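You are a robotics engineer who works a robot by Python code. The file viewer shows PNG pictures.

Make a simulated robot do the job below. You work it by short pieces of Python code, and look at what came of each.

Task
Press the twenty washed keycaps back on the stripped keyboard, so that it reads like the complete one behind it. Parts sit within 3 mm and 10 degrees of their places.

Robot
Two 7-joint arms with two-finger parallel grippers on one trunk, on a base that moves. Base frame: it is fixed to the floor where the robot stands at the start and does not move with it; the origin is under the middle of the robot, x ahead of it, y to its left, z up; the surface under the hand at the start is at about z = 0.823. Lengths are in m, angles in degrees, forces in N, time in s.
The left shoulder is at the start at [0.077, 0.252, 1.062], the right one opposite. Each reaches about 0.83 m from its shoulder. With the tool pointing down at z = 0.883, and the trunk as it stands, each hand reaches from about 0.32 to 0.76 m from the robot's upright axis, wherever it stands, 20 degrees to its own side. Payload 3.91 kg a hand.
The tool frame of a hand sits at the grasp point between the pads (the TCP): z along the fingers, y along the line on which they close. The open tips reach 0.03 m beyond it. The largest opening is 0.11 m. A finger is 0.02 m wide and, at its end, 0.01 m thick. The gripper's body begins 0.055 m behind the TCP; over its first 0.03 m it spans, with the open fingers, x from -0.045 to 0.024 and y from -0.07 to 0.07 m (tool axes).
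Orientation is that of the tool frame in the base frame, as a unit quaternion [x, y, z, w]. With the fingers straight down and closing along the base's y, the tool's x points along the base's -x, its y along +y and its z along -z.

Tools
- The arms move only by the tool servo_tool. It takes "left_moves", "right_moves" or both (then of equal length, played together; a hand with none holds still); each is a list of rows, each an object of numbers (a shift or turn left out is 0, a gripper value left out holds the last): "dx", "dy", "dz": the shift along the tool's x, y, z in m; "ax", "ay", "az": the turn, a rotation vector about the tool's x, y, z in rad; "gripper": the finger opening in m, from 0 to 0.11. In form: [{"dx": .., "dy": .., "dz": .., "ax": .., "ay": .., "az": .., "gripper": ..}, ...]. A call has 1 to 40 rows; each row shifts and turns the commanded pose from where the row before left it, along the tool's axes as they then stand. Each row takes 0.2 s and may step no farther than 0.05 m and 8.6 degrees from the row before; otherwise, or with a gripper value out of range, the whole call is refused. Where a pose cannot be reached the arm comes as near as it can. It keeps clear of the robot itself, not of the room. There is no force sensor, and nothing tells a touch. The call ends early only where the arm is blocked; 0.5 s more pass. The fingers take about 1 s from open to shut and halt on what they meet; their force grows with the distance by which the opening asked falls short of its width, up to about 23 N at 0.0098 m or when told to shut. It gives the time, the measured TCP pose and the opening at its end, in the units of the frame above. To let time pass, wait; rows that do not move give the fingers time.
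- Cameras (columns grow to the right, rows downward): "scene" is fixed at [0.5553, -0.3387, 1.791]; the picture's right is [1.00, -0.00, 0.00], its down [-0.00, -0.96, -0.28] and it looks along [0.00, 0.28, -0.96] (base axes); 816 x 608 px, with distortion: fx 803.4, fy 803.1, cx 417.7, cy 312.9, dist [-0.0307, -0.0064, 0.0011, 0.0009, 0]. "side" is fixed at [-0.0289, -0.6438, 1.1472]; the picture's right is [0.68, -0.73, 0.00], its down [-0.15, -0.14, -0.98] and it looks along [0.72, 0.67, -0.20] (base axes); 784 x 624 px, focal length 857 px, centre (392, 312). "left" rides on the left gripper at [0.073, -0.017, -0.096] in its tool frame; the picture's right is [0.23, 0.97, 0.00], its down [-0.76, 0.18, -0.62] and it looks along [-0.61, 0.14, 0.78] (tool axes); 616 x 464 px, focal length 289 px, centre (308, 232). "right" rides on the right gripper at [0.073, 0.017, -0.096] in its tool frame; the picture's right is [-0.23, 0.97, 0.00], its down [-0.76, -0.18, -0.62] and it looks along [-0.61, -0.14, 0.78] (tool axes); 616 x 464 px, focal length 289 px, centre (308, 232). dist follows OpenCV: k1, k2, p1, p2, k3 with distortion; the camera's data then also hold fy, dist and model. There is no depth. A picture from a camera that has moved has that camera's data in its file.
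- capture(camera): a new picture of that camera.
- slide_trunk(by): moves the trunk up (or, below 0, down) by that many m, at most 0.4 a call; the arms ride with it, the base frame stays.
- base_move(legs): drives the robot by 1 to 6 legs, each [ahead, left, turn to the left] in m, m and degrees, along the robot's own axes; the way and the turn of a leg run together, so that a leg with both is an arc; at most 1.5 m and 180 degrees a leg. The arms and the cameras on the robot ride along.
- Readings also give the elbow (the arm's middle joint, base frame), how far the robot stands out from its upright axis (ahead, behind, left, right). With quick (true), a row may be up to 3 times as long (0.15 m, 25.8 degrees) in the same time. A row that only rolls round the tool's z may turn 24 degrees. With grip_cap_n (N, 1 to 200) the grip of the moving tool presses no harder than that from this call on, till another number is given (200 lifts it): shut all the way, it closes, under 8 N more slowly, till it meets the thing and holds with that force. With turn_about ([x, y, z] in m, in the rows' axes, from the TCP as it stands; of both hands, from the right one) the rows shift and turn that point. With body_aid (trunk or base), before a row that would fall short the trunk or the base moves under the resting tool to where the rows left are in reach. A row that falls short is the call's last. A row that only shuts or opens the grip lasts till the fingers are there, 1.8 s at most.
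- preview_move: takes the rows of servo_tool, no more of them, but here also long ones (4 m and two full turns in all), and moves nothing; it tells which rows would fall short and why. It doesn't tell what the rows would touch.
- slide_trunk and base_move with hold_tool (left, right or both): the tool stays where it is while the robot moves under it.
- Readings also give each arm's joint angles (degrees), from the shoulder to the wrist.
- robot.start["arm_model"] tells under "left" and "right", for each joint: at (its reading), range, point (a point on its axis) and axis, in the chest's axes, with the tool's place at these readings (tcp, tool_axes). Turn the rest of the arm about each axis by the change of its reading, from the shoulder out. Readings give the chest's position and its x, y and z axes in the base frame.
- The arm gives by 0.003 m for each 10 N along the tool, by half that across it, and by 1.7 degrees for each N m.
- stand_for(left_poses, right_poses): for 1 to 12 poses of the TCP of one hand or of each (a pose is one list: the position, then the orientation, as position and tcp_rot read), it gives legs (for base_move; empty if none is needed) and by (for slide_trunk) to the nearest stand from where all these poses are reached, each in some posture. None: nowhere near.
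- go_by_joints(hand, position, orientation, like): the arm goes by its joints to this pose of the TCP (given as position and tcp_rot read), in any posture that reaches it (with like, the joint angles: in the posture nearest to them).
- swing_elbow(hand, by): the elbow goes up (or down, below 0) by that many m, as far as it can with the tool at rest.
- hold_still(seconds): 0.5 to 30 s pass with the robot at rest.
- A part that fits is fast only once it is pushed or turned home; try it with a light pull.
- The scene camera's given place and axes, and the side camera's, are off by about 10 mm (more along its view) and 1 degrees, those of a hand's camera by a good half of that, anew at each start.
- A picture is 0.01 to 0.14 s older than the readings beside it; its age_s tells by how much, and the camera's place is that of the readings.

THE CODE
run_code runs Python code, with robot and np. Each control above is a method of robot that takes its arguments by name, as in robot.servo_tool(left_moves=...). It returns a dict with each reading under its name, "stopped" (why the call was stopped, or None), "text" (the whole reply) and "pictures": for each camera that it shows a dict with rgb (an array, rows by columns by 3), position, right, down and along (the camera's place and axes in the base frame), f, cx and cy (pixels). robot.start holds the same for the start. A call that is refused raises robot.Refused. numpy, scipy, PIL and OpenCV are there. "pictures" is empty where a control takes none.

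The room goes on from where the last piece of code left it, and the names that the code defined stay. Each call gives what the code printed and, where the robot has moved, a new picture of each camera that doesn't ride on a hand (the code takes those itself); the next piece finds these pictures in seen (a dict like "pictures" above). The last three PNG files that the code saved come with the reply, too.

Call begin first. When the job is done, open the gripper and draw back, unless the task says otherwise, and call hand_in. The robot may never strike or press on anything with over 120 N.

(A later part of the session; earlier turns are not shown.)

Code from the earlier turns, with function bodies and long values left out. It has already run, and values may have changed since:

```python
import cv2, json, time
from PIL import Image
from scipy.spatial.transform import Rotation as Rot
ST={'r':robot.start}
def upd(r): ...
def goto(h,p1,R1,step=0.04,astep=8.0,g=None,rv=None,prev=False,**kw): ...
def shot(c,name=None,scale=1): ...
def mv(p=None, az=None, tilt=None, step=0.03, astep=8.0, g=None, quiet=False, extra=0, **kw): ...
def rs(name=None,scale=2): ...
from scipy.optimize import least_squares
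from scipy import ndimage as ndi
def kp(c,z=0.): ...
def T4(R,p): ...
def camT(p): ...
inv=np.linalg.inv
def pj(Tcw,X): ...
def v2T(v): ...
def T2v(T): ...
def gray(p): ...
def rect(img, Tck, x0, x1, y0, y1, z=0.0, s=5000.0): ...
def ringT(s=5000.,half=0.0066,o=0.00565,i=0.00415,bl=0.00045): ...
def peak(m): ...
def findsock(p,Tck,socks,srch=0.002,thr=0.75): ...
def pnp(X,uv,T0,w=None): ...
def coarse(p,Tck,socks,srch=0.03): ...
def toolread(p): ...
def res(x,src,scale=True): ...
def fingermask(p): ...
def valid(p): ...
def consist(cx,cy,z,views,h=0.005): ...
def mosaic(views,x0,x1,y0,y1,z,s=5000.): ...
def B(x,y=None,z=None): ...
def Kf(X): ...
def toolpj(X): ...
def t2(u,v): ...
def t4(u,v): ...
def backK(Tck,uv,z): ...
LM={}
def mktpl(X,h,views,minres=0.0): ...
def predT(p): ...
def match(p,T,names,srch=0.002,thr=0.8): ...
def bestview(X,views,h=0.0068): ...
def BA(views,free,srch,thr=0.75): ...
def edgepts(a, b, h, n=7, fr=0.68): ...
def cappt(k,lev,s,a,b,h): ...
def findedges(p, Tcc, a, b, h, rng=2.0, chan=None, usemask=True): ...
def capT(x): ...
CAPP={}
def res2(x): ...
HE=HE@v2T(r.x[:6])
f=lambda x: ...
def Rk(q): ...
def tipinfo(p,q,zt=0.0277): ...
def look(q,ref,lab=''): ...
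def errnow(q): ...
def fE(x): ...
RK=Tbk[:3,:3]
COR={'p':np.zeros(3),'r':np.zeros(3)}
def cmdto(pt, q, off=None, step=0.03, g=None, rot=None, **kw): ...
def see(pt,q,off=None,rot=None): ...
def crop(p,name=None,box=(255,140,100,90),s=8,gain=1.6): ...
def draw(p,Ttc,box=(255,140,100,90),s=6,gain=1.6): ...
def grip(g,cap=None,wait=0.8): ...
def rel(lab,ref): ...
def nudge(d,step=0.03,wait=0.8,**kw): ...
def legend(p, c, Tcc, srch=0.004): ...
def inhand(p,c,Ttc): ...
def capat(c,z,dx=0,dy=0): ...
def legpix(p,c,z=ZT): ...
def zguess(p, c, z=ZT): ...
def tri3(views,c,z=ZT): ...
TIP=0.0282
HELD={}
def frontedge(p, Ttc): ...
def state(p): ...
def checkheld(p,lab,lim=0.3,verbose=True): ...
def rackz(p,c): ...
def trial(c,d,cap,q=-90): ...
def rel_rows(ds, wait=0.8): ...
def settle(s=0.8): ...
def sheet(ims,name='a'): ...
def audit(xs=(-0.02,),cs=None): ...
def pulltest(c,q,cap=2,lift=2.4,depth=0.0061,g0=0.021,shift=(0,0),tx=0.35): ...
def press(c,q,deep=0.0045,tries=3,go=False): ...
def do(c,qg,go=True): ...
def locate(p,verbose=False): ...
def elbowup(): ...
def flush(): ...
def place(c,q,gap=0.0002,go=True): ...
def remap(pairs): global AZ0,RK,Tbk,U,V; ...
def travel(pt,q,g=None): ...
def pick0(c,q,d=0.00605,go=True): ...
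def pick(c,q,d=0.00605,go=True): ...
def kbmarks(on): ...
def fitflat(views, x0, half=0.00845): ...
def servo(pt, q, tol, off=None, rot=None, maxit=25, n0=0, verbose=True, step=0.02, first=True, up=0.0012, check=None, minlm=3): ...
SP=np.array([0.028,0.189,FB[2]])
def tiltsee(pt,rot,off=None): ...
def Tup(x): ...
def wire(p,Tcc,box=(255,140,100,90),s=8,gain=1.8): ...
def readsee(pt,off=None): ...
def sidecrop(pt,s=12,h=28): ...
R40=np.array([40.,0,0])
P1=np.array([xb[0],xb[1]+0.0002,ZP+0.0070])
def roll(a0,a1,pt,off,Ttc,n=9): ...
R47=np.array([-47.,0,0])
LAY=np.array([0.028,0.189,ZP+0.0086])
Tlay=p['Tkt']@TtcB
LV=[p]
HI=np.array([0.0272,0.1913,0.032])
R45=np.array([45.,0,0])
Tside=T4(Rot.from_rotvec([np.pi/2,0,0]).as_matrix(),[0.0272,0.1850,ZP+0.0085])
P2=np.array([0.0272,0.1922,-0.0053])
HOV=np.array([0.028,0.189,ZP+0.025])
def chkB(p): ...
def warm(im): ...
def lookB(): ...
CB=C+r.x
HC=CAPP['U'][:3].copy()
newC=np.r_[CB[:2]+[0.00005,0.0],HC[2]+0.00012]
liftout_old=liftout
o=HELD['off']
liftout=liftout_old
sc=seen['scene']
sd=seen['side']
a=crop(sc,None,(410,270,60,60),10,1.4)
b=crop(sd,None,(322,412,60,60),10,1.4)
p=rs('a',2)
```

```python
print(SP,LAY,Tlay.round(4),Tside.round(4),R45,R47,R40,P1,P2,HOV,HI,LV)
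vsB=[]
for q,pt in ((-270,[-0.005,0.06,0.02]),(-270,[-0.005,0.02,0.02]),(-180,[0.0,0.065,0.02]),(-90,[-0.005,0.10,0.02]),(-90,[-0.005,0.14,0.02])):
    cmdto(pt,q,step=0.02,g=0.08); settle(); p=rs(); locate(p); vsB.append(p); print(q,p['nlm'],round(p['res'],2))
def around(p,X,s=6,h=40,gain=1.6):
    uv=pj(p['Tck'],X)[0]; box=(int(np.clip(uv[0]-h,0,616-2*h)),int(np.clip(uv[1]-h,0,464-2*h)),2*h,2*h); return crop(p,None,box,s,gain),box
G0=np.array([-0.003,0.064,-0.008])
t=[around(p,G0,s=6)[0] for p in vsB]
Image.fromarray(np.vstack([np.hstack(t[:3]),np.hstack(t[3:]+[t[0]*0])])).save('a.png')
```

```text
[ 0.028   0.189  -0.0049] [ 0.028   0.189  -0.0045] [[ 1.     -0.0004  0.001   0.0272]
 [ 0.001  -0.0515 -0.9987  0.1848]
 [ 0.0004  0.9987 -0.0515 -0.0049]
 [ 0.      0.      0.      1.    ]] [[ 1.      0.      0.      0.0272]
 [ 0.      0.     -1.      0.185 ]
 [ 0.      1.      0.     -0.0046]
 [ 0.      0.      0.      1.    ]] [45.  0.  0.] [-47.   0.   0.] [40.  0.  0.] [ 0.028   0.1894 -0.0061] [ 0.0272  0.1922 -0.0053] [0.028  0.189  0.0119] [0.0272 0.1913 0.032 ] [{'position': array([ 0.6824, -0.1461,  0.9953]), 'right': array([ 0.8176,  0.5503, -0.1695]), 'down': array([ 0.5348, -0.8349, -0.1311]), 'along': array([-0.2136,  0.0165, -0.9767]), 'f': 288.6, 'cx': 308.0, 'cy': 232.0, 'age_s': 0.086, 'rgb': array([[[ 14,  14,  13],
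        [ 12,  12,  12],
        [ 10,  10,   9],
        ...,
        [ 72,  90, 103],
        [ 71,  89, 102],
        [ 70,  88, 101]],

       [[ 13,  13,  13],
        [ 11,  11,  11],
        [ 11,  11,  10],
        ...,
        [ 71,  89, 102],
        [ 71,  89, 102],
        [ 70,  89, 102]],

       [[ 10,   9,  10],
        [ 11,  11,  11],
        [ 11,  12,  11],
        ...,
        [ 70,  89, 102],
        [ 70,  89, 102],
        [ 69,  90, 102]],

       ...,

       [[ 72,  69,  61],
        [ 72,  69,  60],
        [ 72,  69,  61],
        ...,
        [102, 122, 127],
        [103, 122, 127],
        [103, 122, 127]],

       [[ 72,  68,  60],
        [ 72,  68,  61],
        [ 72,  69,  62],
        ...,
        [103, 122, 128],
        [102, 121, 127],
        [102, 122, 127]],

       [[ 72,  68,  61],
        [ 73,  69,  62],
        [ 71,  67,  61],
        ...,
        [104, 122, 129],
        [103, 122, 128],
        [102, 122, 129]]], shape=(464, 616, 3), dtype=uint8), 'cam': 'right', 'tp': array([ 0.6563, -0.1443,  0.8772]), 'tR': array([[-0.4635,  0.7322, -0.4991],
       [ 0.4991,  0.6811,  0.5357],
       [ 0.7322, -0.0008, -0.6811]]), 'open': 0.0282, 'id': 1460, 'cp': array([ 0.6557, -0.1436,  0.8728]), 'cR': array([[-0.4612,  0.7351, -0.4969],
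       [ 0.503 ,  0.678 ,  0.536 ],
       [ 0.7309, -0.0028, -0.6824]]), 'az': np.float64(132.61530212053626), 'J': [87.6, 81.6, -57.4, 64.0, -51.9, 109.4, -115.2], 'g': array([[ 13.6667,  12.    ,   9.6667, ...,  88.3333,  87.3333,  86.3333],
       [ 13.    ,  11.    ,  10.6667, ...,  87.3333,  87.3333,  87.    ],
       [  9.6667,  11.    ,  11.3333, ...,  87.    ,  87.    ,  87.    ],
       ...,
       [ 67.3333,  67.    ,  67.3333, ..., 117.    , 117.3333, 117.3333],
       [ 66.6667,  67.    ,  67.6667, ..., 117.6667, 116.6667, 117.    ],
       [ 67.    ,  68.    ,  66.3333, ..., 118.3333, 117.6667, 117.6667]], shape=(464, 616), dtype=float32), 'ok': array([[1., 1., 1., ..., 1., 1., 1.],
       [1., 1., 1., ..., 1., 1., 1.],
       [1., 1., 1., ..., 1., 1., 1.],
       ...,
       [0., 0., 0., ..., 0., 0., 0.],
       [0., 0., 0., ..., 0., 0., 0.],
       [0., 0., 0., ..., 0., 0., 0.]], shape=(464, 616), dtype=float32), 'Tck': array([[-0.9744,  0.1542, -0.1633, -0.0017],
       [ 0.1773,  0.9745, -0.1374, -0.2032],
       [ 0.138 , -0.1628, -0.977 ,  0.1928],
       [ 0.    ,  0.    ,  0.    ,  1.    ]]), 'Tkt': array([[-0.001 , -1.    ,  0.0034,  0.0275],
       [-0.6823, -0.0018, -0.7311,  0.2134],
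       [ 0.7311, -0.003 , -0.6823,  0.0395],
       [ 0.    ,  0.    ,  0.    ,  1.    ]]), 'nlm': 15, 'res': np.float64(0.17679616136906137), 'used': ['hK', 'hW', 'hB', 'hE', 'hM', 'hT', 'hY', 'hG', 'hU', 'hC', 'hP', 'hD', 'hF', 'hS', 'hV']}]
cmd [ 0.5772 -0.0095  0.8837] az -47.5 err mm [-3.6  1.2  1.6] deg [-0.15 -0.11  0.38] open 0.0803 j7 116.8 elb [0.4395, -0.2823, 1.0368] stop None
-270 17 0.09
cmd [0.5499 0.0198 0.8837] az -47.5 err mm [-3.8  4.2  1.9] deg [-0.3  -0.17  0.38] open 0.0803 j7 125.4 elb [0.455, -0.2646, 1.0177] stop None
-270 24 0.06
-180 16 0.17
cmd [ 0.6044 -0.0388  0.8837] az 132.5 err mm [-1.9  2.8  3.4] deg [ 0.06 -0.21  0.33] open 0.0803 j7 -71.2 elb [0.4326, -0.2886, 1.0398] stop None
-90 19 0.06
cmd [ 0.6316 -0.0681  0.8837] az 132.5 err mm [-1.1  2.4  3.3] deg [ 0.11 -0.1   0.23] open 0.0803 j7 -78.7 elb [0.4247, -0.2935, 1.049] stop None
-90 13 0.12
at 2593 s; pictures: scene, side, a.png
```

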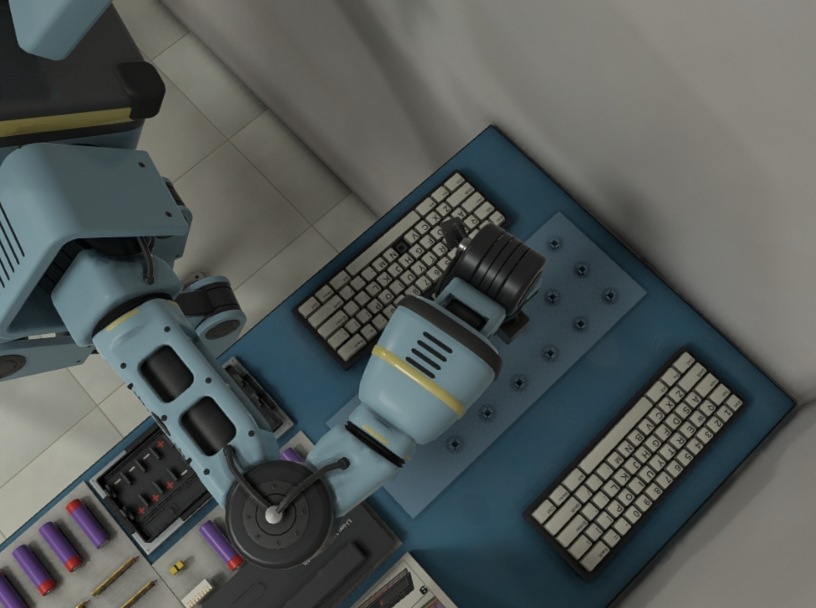

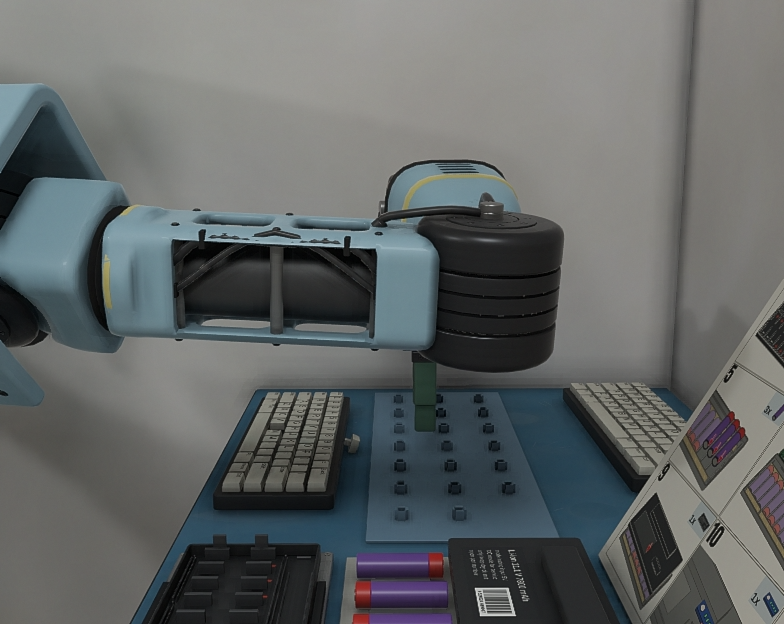

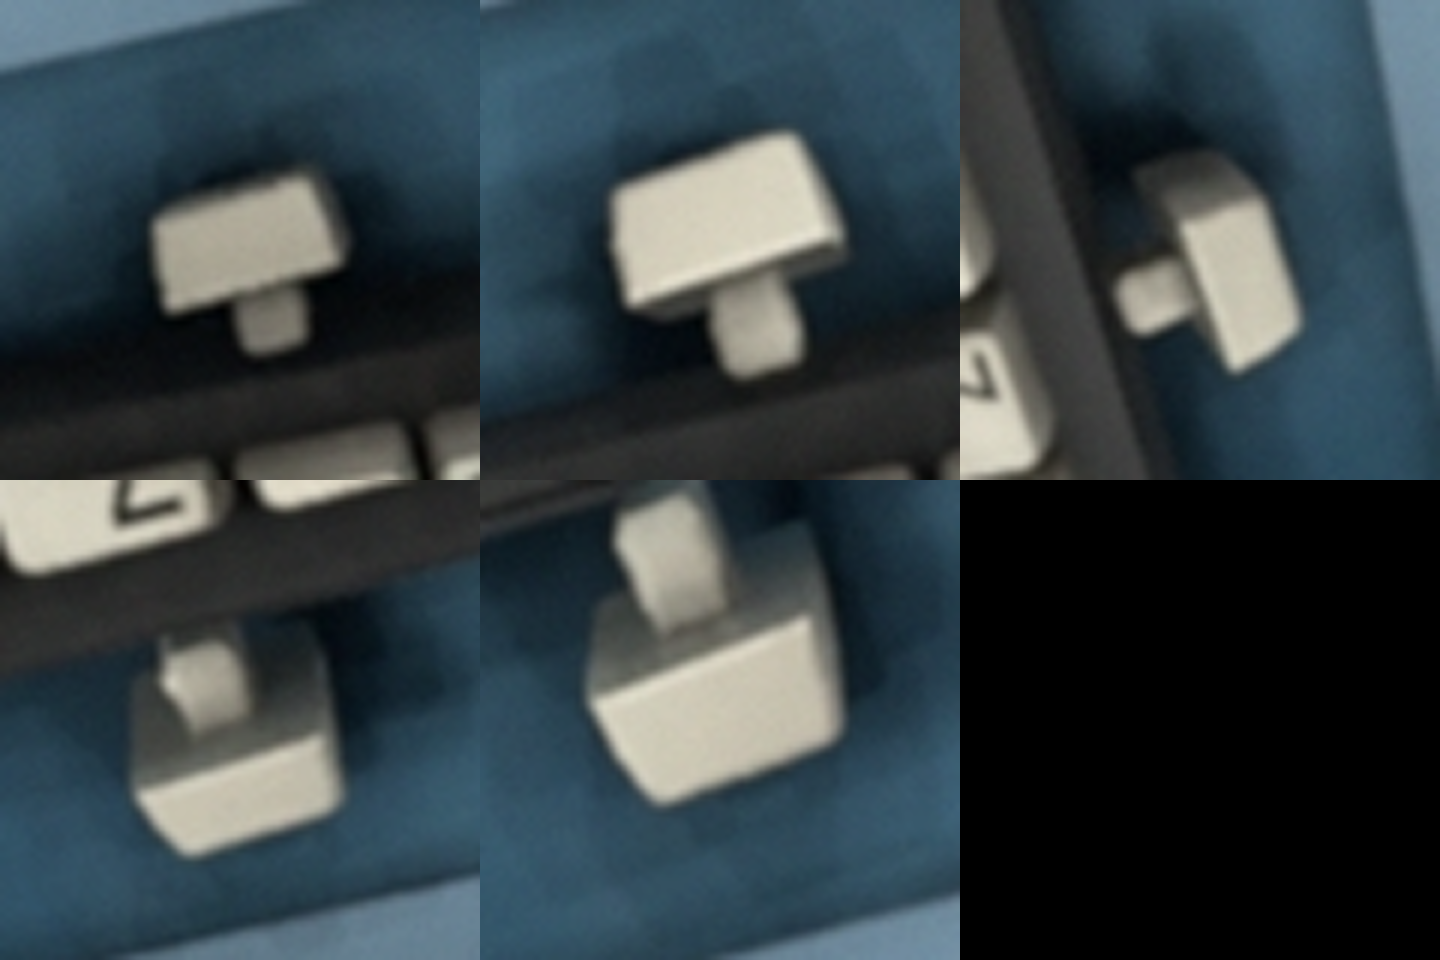

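```python
pts2={ # top-edge -U, top-edge +U, skirt +U, skirt -U
0:[(152,218),(305,175),(340,268),(167,315)],
1:[(130,190),(315,130),(360,238),(148,308)],
2:[(295,192),(342,328),(275,375),(220,222)],
3:[(345,325),(185,378),(135,310),(325,255)],
4:[(365,255),(180,325),(110,220),(330,135)]}
UVs=[(np.array(pts2[i])+0.5)/6-0.5+around(vsB[i],G0)[1][:2] for i in range(5)]
for j in range(4):
    r=least_squares(lambda x:np.concatenate([pj(vsB[i]['Tck'],x)[0]-UVs[i][j] for i in range(5)]),G0,x_scale=1e-3); print(j,(r.x*1000).round(2),np.abs(r.fun).max().round(2))
# cap frame: z = top normal; start: top faces +V, cap y = -Z
Rs=Rot.from_euler('x',-90,degrees=True).as_matrix()
Mc=np.array([[-.0075,-.0075,0],[.0075,-.0075,0],[.00845,-.00845,-.008],[-.00845,-.00845,-.008]])
TT=lambda x:T4(Rot.from_rotvec(x[3:6]).as_matrix()@Rs,x[:3])
r=least_squares(lambda x:np.concatenate([(pj(vsB[i]['Tck']@TT(x),Mc)-UVs[i]).ravel() for i in range(5)]),np.r_[G0+[0,0.004,0],0,0,0],x_scale=[1e-3]*3+[.1]*3)
xs0=r.x; print((r.x[:3]*1000).round(2),np.degrees(r.x[3:]).round(1),np.abs(r.fun).mean())
def wire2(p,Tkc,X,s=6,h=40,sw=0.0025):
    a,box=around(p,X,s,h); a=a.copy(); Tcc=p['Tck']@Tkc; P=lambda X:tuple(int(round(v)) for v in (pj(Tcc,X)[0]-box[:2]+0.5)*s-0.5)
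    sq=[(-1,-1),(1,-1),(1,1),(-1,1)]
    for w,z in((0.0075,0),(0.00845,-0.008),(sw,-0.015)):
        for i in range(4): cv2.line(a,P([sq[i][0]*w,sq[i][1]*w,z]),P([sq[i-1][0]*w,sq[i-1][1]*w,z]),(255,0,0),1)
    return a
t=[wire2(p,TT(xs0),G0) for p in vsB]
Image.fromarray(np.vstack([np.hstack(t[:3]),np.hstack(t[3:]+[t[0]*0])])).save('a.png')
```

```text
0 [-10.18  70.69  -2.9 ] 0.59
1 [ 4.39 71.73 -2.54] 1.01
2 [ 5.97 64.43  1.08] 1.38
3 [-10.61  63.42   1.6 ] 0.53
[-2.95 68.65 -9.58] [-19.5   1.2   4. ] 0.4174262168328652
at 2593 s; pictures: a.png
```

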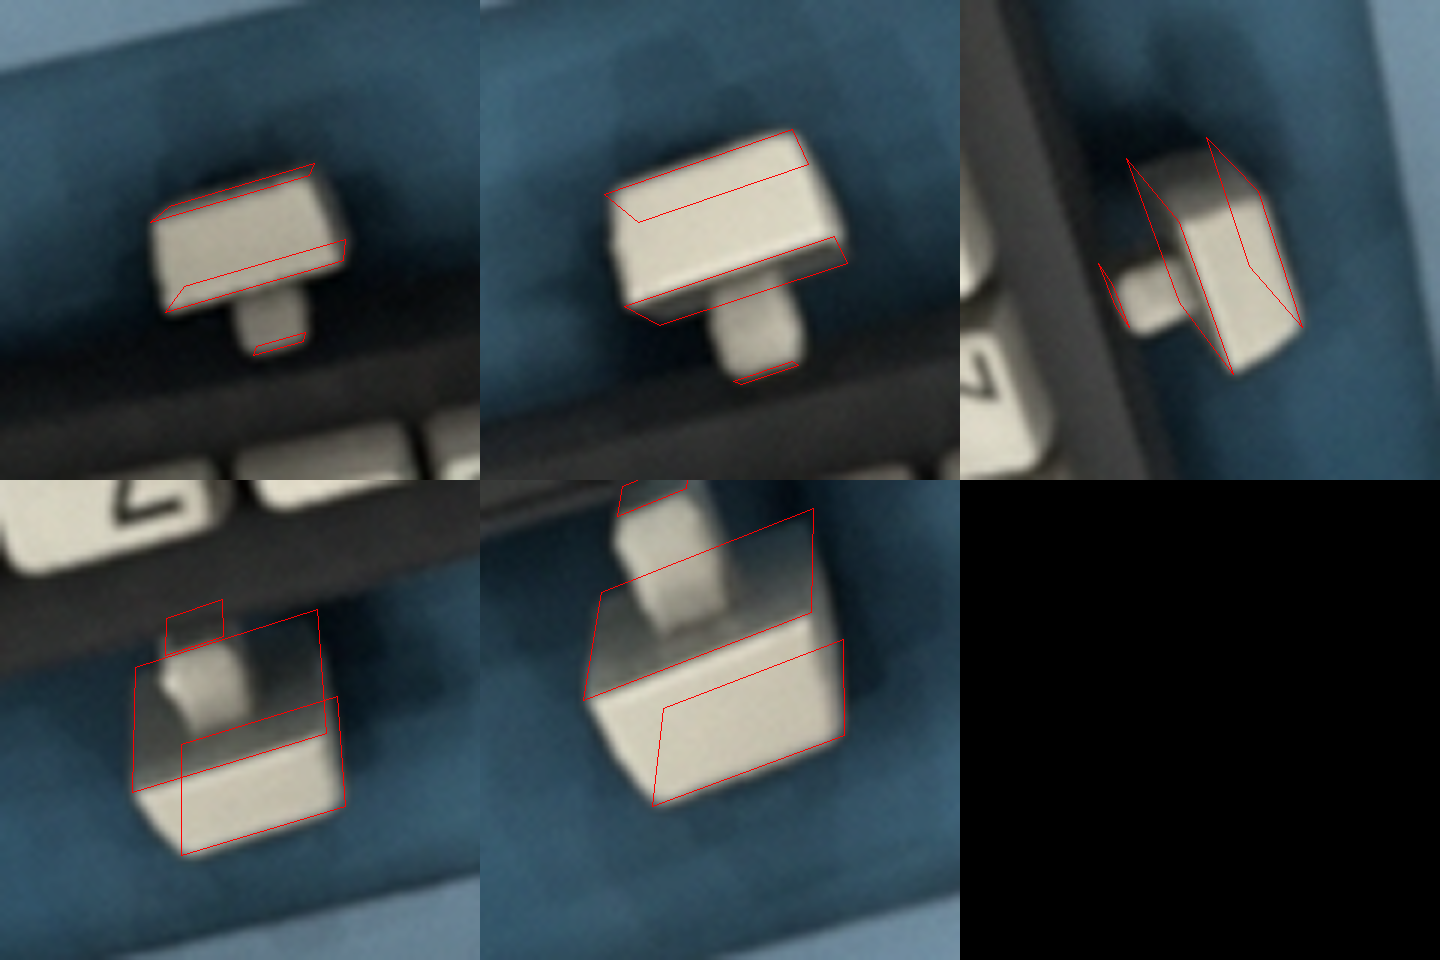

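```python
TkB=TT(xs0); yaw=np.degrees(np.arctan2(TkB[1,0],TkB[0,0])); print('yaw',yaw)
qg=-270+yaw; ax=np.array([np.cos(np.radians(yaw)),np.sin(np.radians(yaw)),0]); RG=-15*ax
vv=np.cross([0,0,1],ax)
PG=TkB[:3,3]-vv*0.0008; PG[2]=-0.0098; print(PG)
elbowup()
cmdto([0,0.09,0.035],-90,step=0.02); cmdto([0,0.08,0.035],-270,step=0.02,g=0.028)
cmdto(PG+[0,0.004,0.035],qg,rot=RG,step=0.01); settle()
p,e,good=servo(PG+[0,0.003,0.018],qg,[1,1,1],rot=RG,step=0.005)
a=wire2(p,TkB,G0,s=6,h=60); b=sidecrop(PG+[0,0,0.005],s=12,h=30)
Image.fromarray(np.hstack([a,b])).save('a.png'); print(ST['r']['right_elbow'],ST['r']['right_joint angles'])
```

```text
yaw 3.7006239905510423
[-0.0029  0.0678 -0.0098]
cmd [ 0.5939 -0.0349  0.8987] az 132.5 err mm [-3.   3.6  4.3] deg [ 0.01 -0.31  0.23] open 0.0803 j7 -68.6 elb [0.4305, -0.2915, 1.0429] stop None
cmd [ 0.589  -0.0247  0.8879] az -43.8 err mm [-3.5  4.6  2.7] deg [0.31 0.01 0.07] open 0.0282 j7 101.2 elb [0.4267, -0.2932, 1.0423] stop None
   servo 3 tries, last [0.12, -0.25, -0.28] rot [-0.06  0.06 -0.28] lm 21 res 0.13 
[0.4242, -0.2971, 1.0443] [70.9, 85.7, -37.5, 112.8, -77.8, 89.8, 100.0]
at 2605 s; pictures: scene, side, a.png
```

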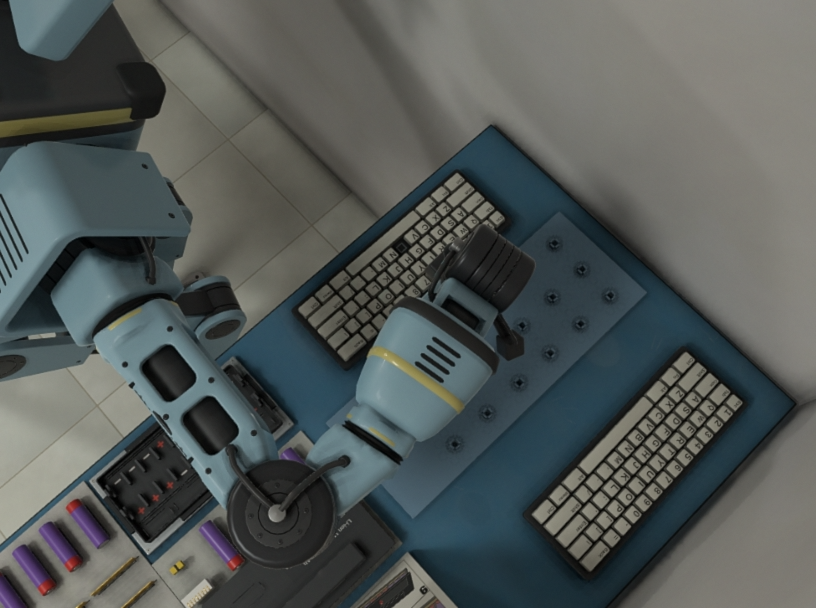

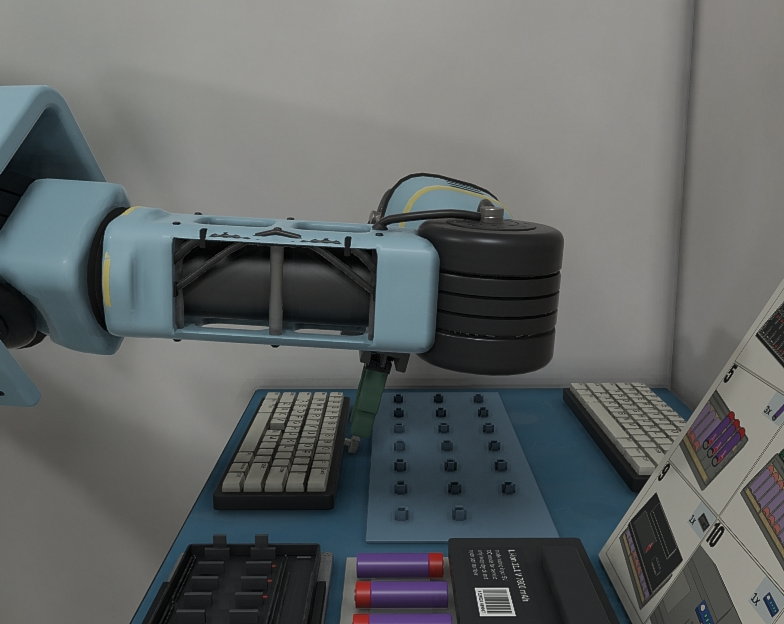

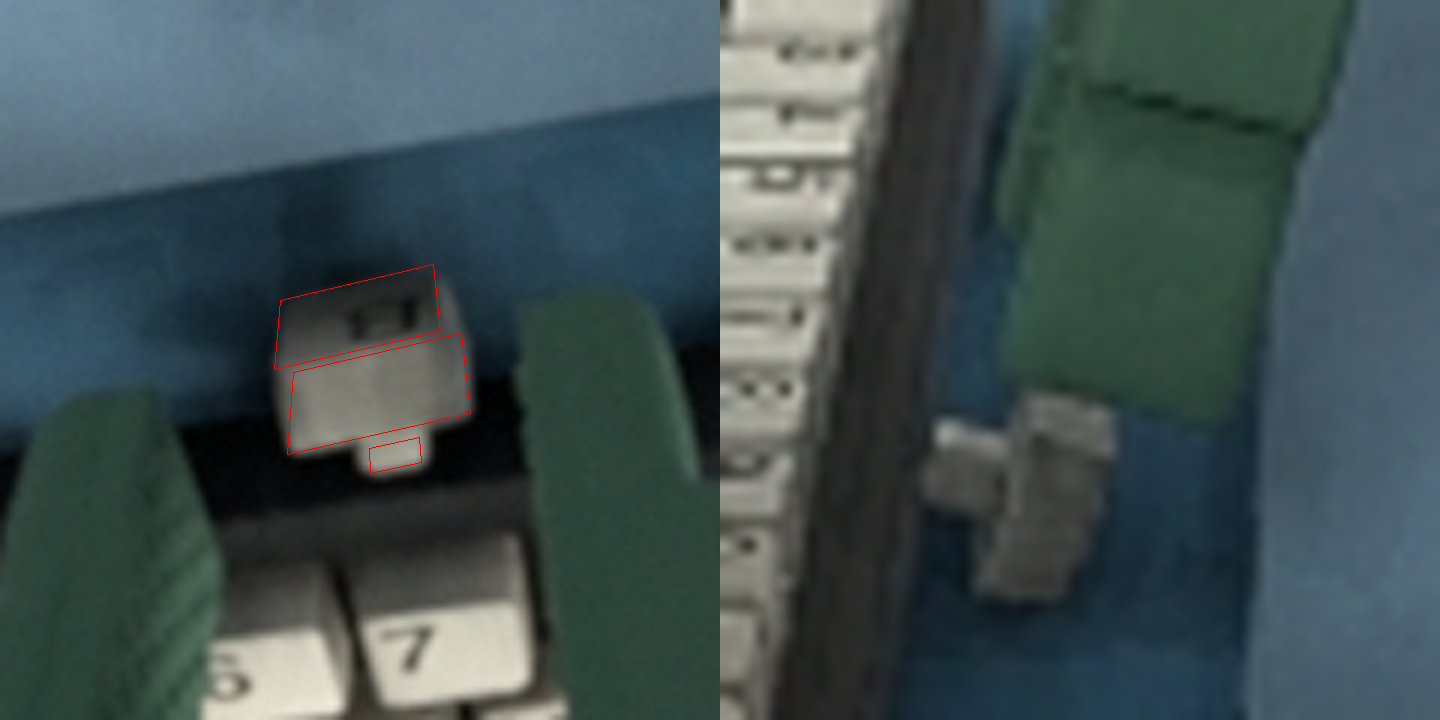

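```python
p,e,good=servo(PG+[0,0.0005,0.006],qg,[1,1,1],rot=RG,step=0.004)
p,e,good=servo(PG,qg,[0.8,0.5,0.6],rot=RG,step=0.003)
t0_=[wire2(p,TkB,G0,s=5,h=60),sidecrop(PG+[0,0,0.005],s=10,h=30)]
assert good
w=grip(0.0,4,1.2); p=rs(); T=locate(p); print(w,p['nlm'])
t1_=[wire2(p,TkB,G0,s=5,h=60),sidecrop(PG+[0,0,0.005],s=10,h=30)]
Image.fromarray(np.vstack([np.hstack(t0_),np.hstack(t1_)])).save('a.png')
Ttc1=inv(T)@TkB; print(Ttc1.round(4))
```

```text
servo 1 tries, last [0.36, 0.91, -0.15] rot [-0.12  0.08 -0.28] lm 18 res 0.14 
   servo 3 tries, last [0.12, -0.39, 0.59] rot [-0.13  0.09 -0.29] lm 15 res 0.14 
0.0163 16
[[ 0.0127 -0.0769  0.997   0.0004]
 [ 0.9995 -0.0269 -0.0148  0.0004]
 [ 0.0279  0.9967  0.0765  0.0272]
 [ 0.      0.      0.      1.    ]]
at 2614 s; pictures: scene, side, a.png
```

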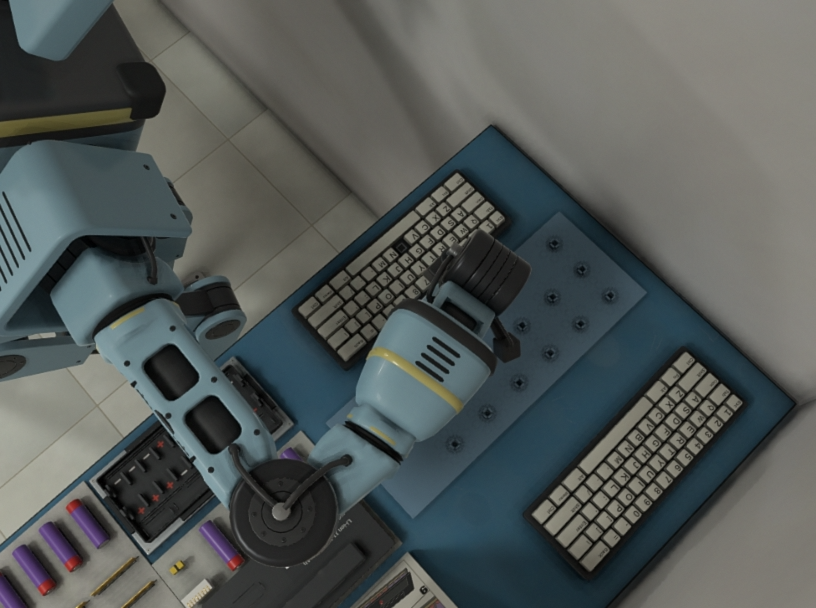

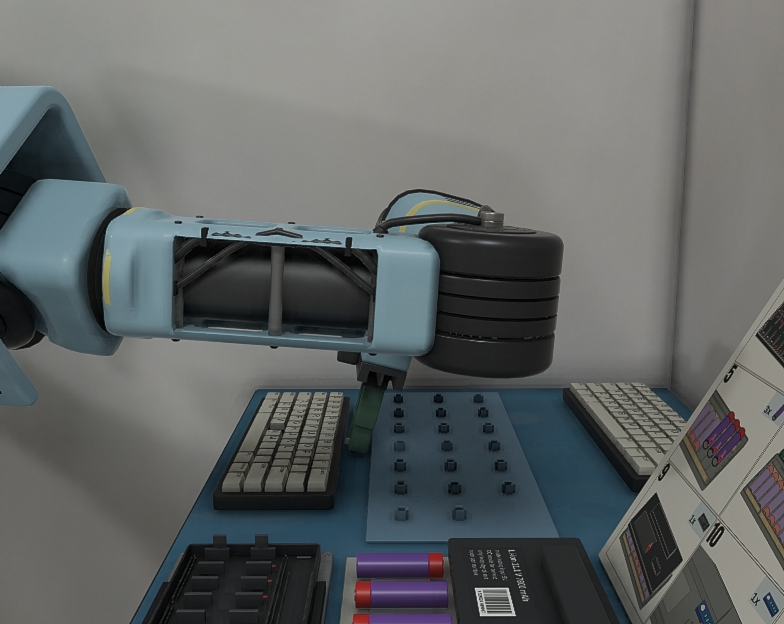

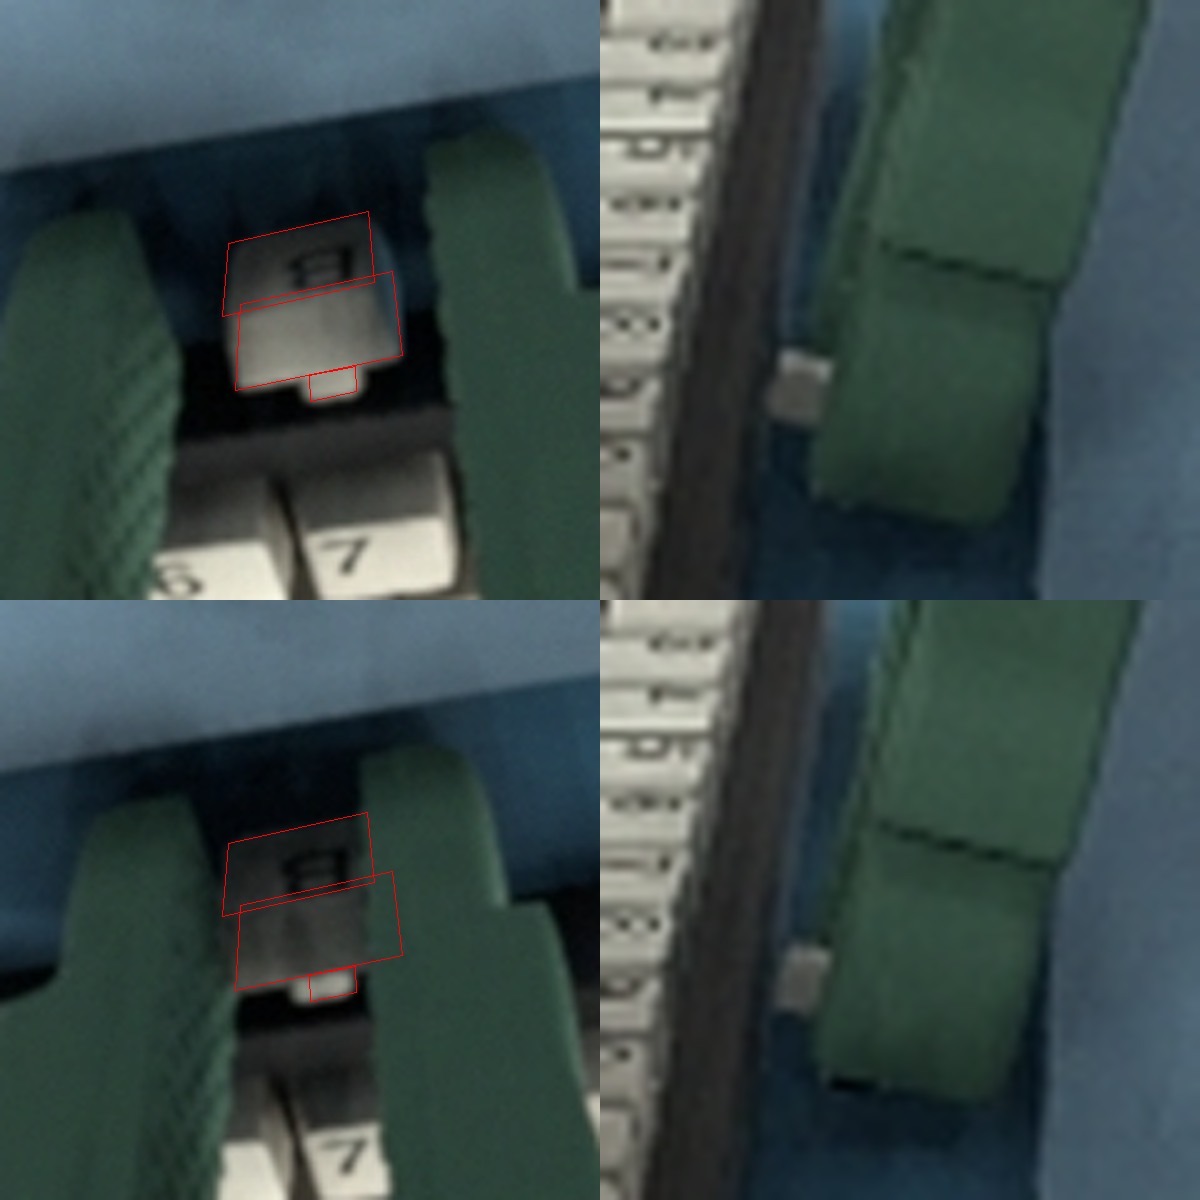

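```python
def squareup(T):
    zz=T[:3,2].copy(); zz[1]=0; zz/=np.linalg.norm(zz); xx=np.array([0,np.sign(T[1,0]),0.]); return T4(np.c_[xx,np.cross(zz,xx),zz],[T[0,3],0.0001,T[2,3]])
Ttc1=squareup(Ttc1)
def held(lab=''):
    w=ST['r']['right_opening']
    if not 0.015<w<0.0172: raise RuntimeError('lost '+lab)
    return w
for k in range(4):
    rel_rows([RK@np.array([0,0.0005,0.002])]*2,0.5); held()
p=rs(); locate(p); a0=wire(p,inv(HE)@Ttc1,s=6)
SP=np.array([0.028,0.189,0.0]); offc=(Ttc1@[0,0,-0.0065,1])[:3]
cmdto([0.0,0.08,0.018],qg,off=offc,rot=RG,step=0.004); held()
cmdto([0.028,0.138,0.018],-270,off=offc,step=0.006,astep=3); settle(); held()
p=rs(); locate(p); a1=wire(p,inv(HE)@Ttc1,s=6)
Image.fromarray(np.hstack([a0,a1,cv2.resize(sidecrop([0.028,0.138,0.018],s=9,h=30),(540,540))])).save('a.png'); print(held(),ST['r']['right_elbow'])
```

```text
0.0163 [0.3962, -0.3179, 1.089]
at 2624 s; pictures: scene, side, a.png
```

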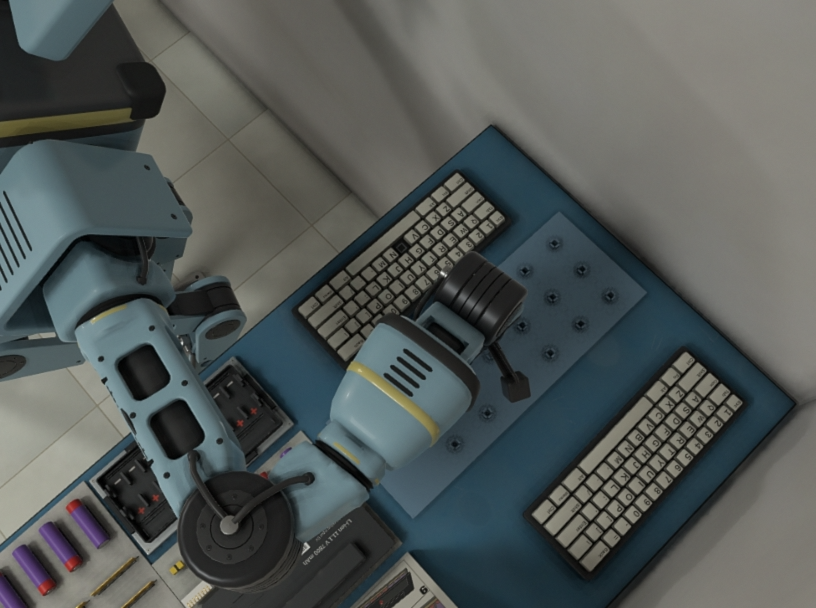

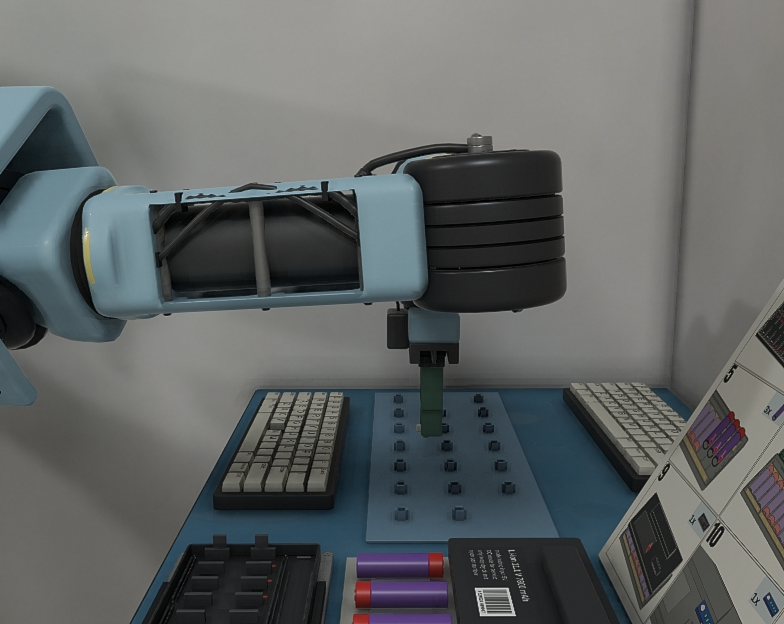

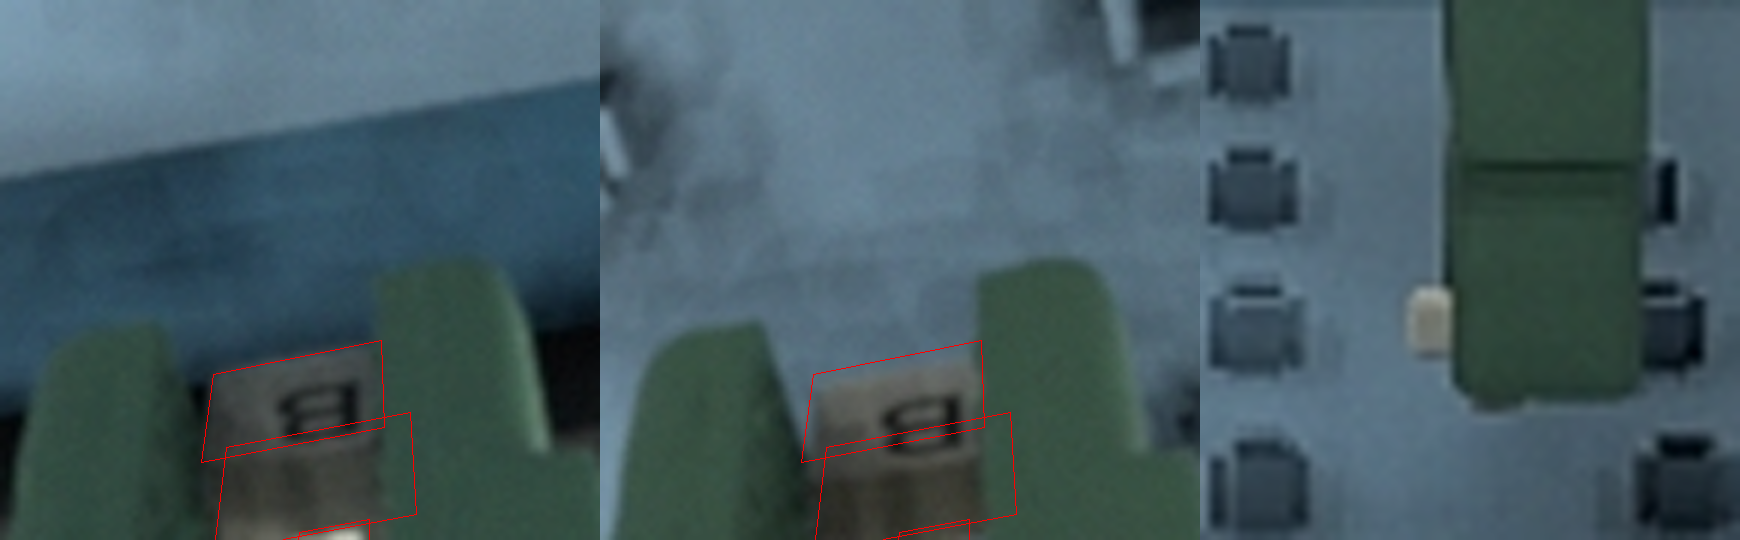

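```python
tl=[]
for k in range(3):
    p=rs(); tl.append(wire(p,inv(HE)@Ttc1,box=(255,170,100,90),s=6,gain=2.2)); print(p['open'])
    if k<2: settle(3)
Image.fromarray(np.hstack(tl)).save('a.png')
Image.fromarray(sidecrop([0.028,0.138,0.018],s=16,h=24)).save('b.png')
```

```text
0.0163
0.0163
0.0163
at 2630 s; pictures: scene, side, a.png, b.png
```

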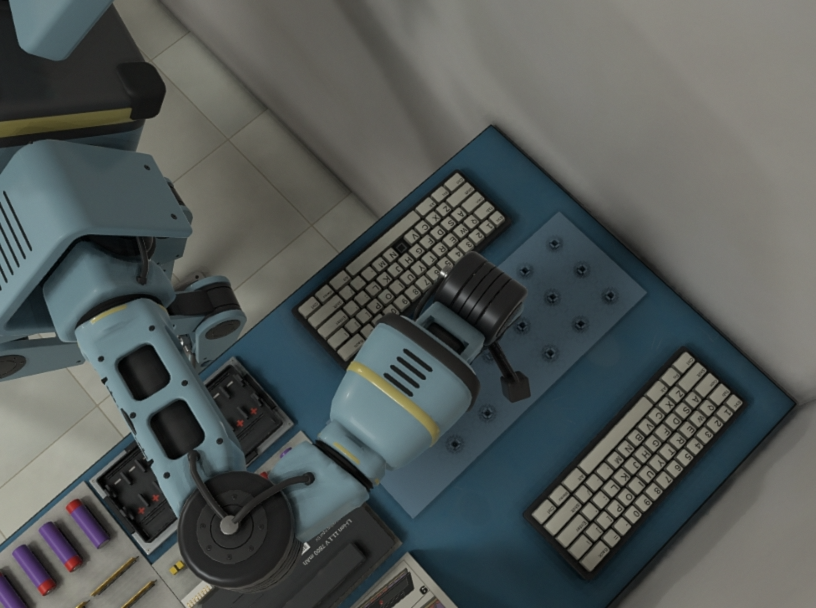

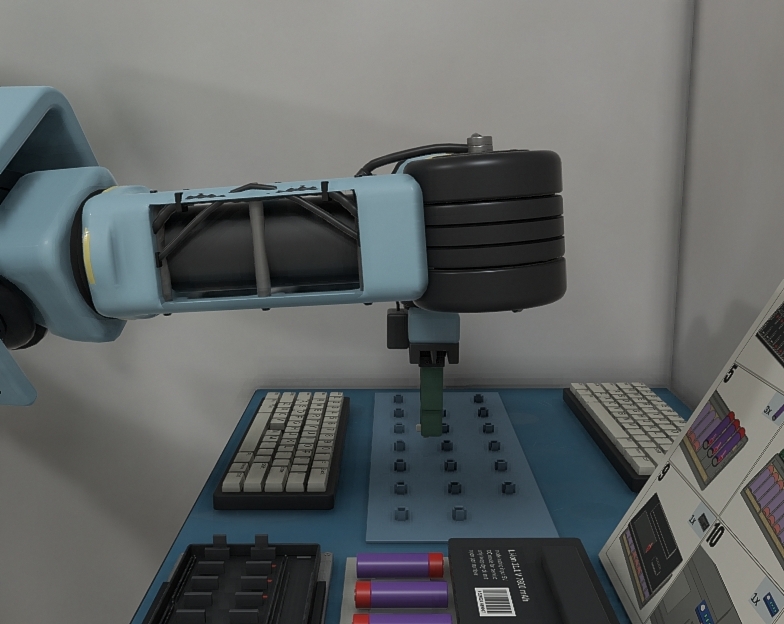

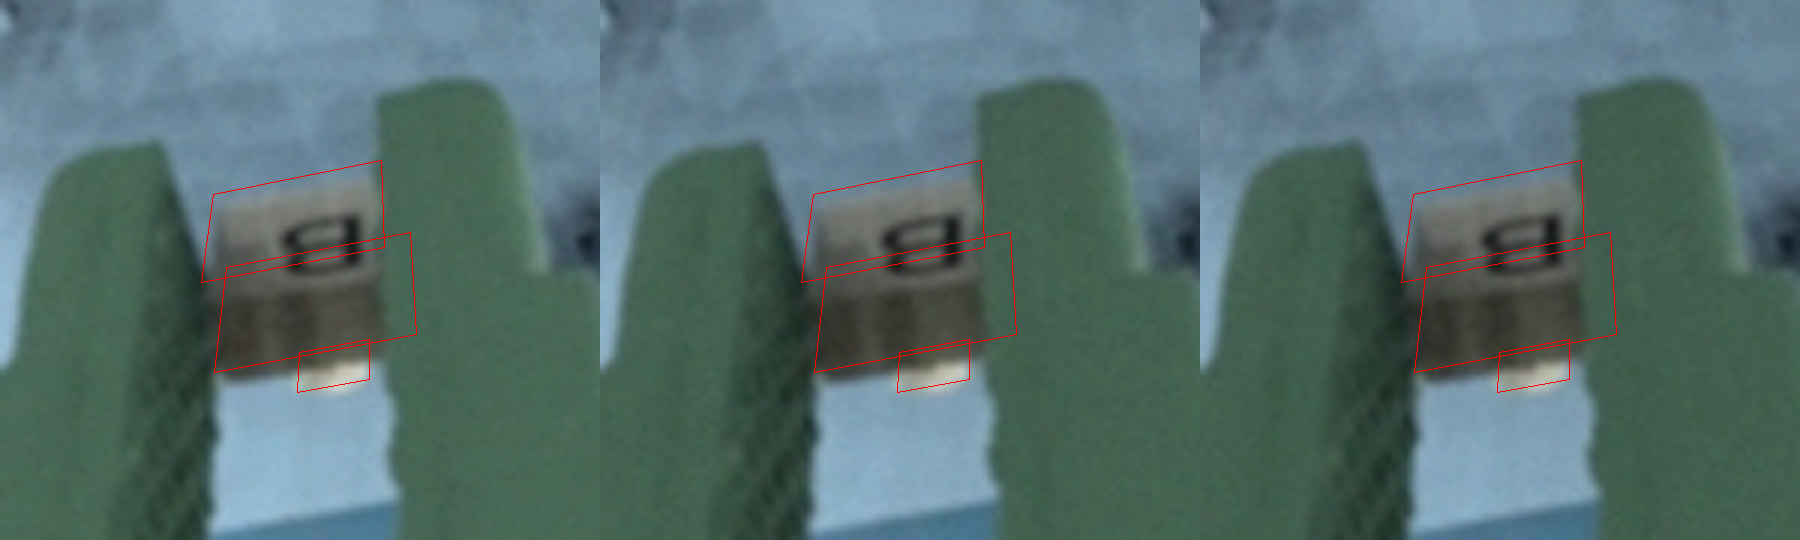

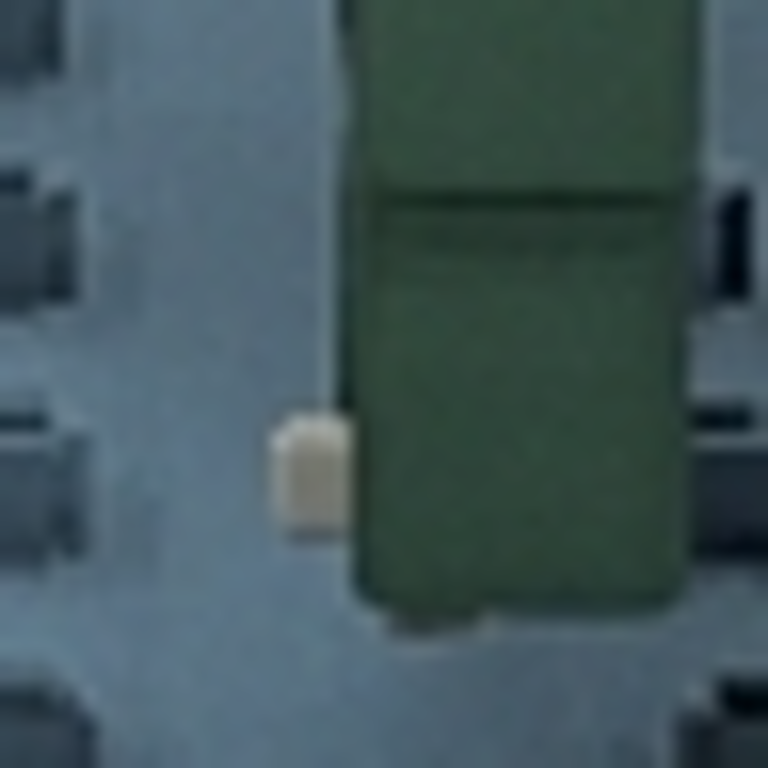

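```python
box=np.array([255,170])
def adj(T,x): return T4(np.eye(3),[x[0],0,x[1]])@T4(np.eye(3),offc)@T4(Rot.from_rotvec([0,x[2],0]).as_matrix(),[0,0,0])@T4(np.eye(3),-offc)@T
Mm=np.array([[0,.0075,0],[0,-.0075,0],[0,-.00845,-.008],[0,-.0025,-.015]])
print(((pj(inv(HE)@Ttc1,Mm)-box+0.5)*6).round(0))
g_=cv2.GaussianBlur(p['rgb'].astype(np.float32),(0,0),0.5)
uv=pj(inv(HE)@Ttc1,Mm); ln=uv[2]-uv[0]; ln/=np.linalg.norm(ln)
ss=np.arange(-3,38,1.0)
for side in (-5,4):
    P=uv[0]+ln*ss[:,None]+np.array([ln[1],-ln[0]])*side
    print([ (int(s),int(ndi.map_coordinates(g_[...,0],[[q_[1]],[q_[0]]],order=1)[0]),int(ndi.map_coordinates(g_[...,2],[[q_[1]],[q_[0]]],order=1)[0])) for s,q_ in zip(ss,P)])
print((uv-uv[0])@ln)
```

```text
[[297. 178.]
 [292. 265.]
 [315. 353.]
 [334. 382.]]
[(-3, 43, 65), (-2, 43, 65), (-1, 43, 65), (0, 44, 65), (1, 46, 64), (2, 49, 62), (3, 52, 59), (4, 52, 55), (5, 51, 51), (6, 50, 48), (7, 50, 48), (8, 49, 47), (9, 48, 46), (10, 45, 44), (11, 43, 43), (12, 43, 43), (13, 42, 41), (14, 39, 39), (15, 38, 37), (16, 38, 37), (17, 37, 35), (18, 34, 32), (19, 31, 28), (20, 28, 25), (21, 26, 23), (22, 26, 23), (23, 26, 23), (24, 26, 23), (25, 27, 23), (26, 27, 23), (27, 27, 23), (28, 27, 24), (29, 29, 25), (30, 30, 28), (31, 32, 32), (32, 38, 44), (33, 49, 61), (34, 57, 74), (35, 58, 79), (36, 57, 79), (37, 56, 80)]
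[(-3, 44, 65), (-2, 44, 64), (-1, 45, 65), (0, 46, 64), (1, 48, 62), (2, 51, 59), (3, 51, 55), (4, 51, 52), (5, 51, 51), (6, 48, 47), (7, 40, 39), (8, 35, 33), (9, 38, 38), (10, 40, 40), (11, 34, 33), (12, 31, 30), (13, 37, 36), (14, 39, 38), (15, 33, 32), (16, 32, 31), (17, 37, 35), (18, 38, 35), (19, 34, 31), (20, 31, 27), (21, 31, 26), (22, 31, 27), (23, 32, 27), (24, 32, 27), (25, 32, 28), (26, 32, 28), (27, 33, 29), (28, 34, 30), (29, 35, 31), (30, 37, 34), (31, 46, 42), (32, 61, 56), (33, 75, 69), (34, 82, 76), (35, 81, 81), (36, 73, 81), (37, 63, 79)]
[ 0.     14.3642 29.4155 34.4463]
at 2630 s; pictures: none, as the robot has not moved
```

```python
obs_=np.array([2.4,18.6,32.1,36.3])
r=least_squares(lambda x:np.r_[((pj(inv(HE)@adj(Ttc1,x),Mm)-uv[0])@ln-obs_)/0.4,x[0]/0.002,x[1]/0.001],[0,0,0.],x_scale=[1e-3,1e-3,.1]); print(r.x[:2]*1000,np.degrees(r.x[2]),r.fun.round(2))
Ttc2=adj(Ttc1,r.x); print(Ttc2.round(4))
el=np.degrees(np.arctan2(-Ttc2[2,2],Ttc2[0,2])); print('top elevation with upright hand',el)
Image.fromarray(wire(p,inv(HE)@Ttc2,box=(255,170,100,90),s=8,gain=2.2)).save('a.png')
aL=39-el
Rl=Rot.from_rotvec(np.radians([-aL,0,0])).as_matrix()@Rk(-90)
for nm,X in dict(skirt=(Ttc2@[0,.00845,-.008,1])[:3],stem=(Ttc2@[0,.003,-.015,1])[:3],c1=[-.01,0,TIP],c2=[.01,0,TIP],band=(Ttc2@[0,0,-.0065,1])[:3]).items(): print(nm,(Rl@np.array(X)*1000).round(1))
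print(aL)
```

```text
[-1.7686  0.3129] 3.5239482569598173 [-0.59 -0.85  1.26  0.15 -0.88  0.31]
[[ 0.     -0.0151  0.9999 -0.0013]
 [ 1.      0.      0.      0.0001]
 [ 0.      0.9999  0.0151  0.0272]
 [ 0.      0.      0.      1.    ]]
top elevation with upright hand -0.8645506973253461
skirt [ -0.1 -15.5 -33.3]
stem [ -0.1  -6.6 -33.5]
c1 [ -0.  -10.4 -28.1]
c2 [  0.  -25.8 -15.2]
band [ -0.1 -11.3 -25.8]
39.86455069732535
at 2630 s; pictures: a.png
```

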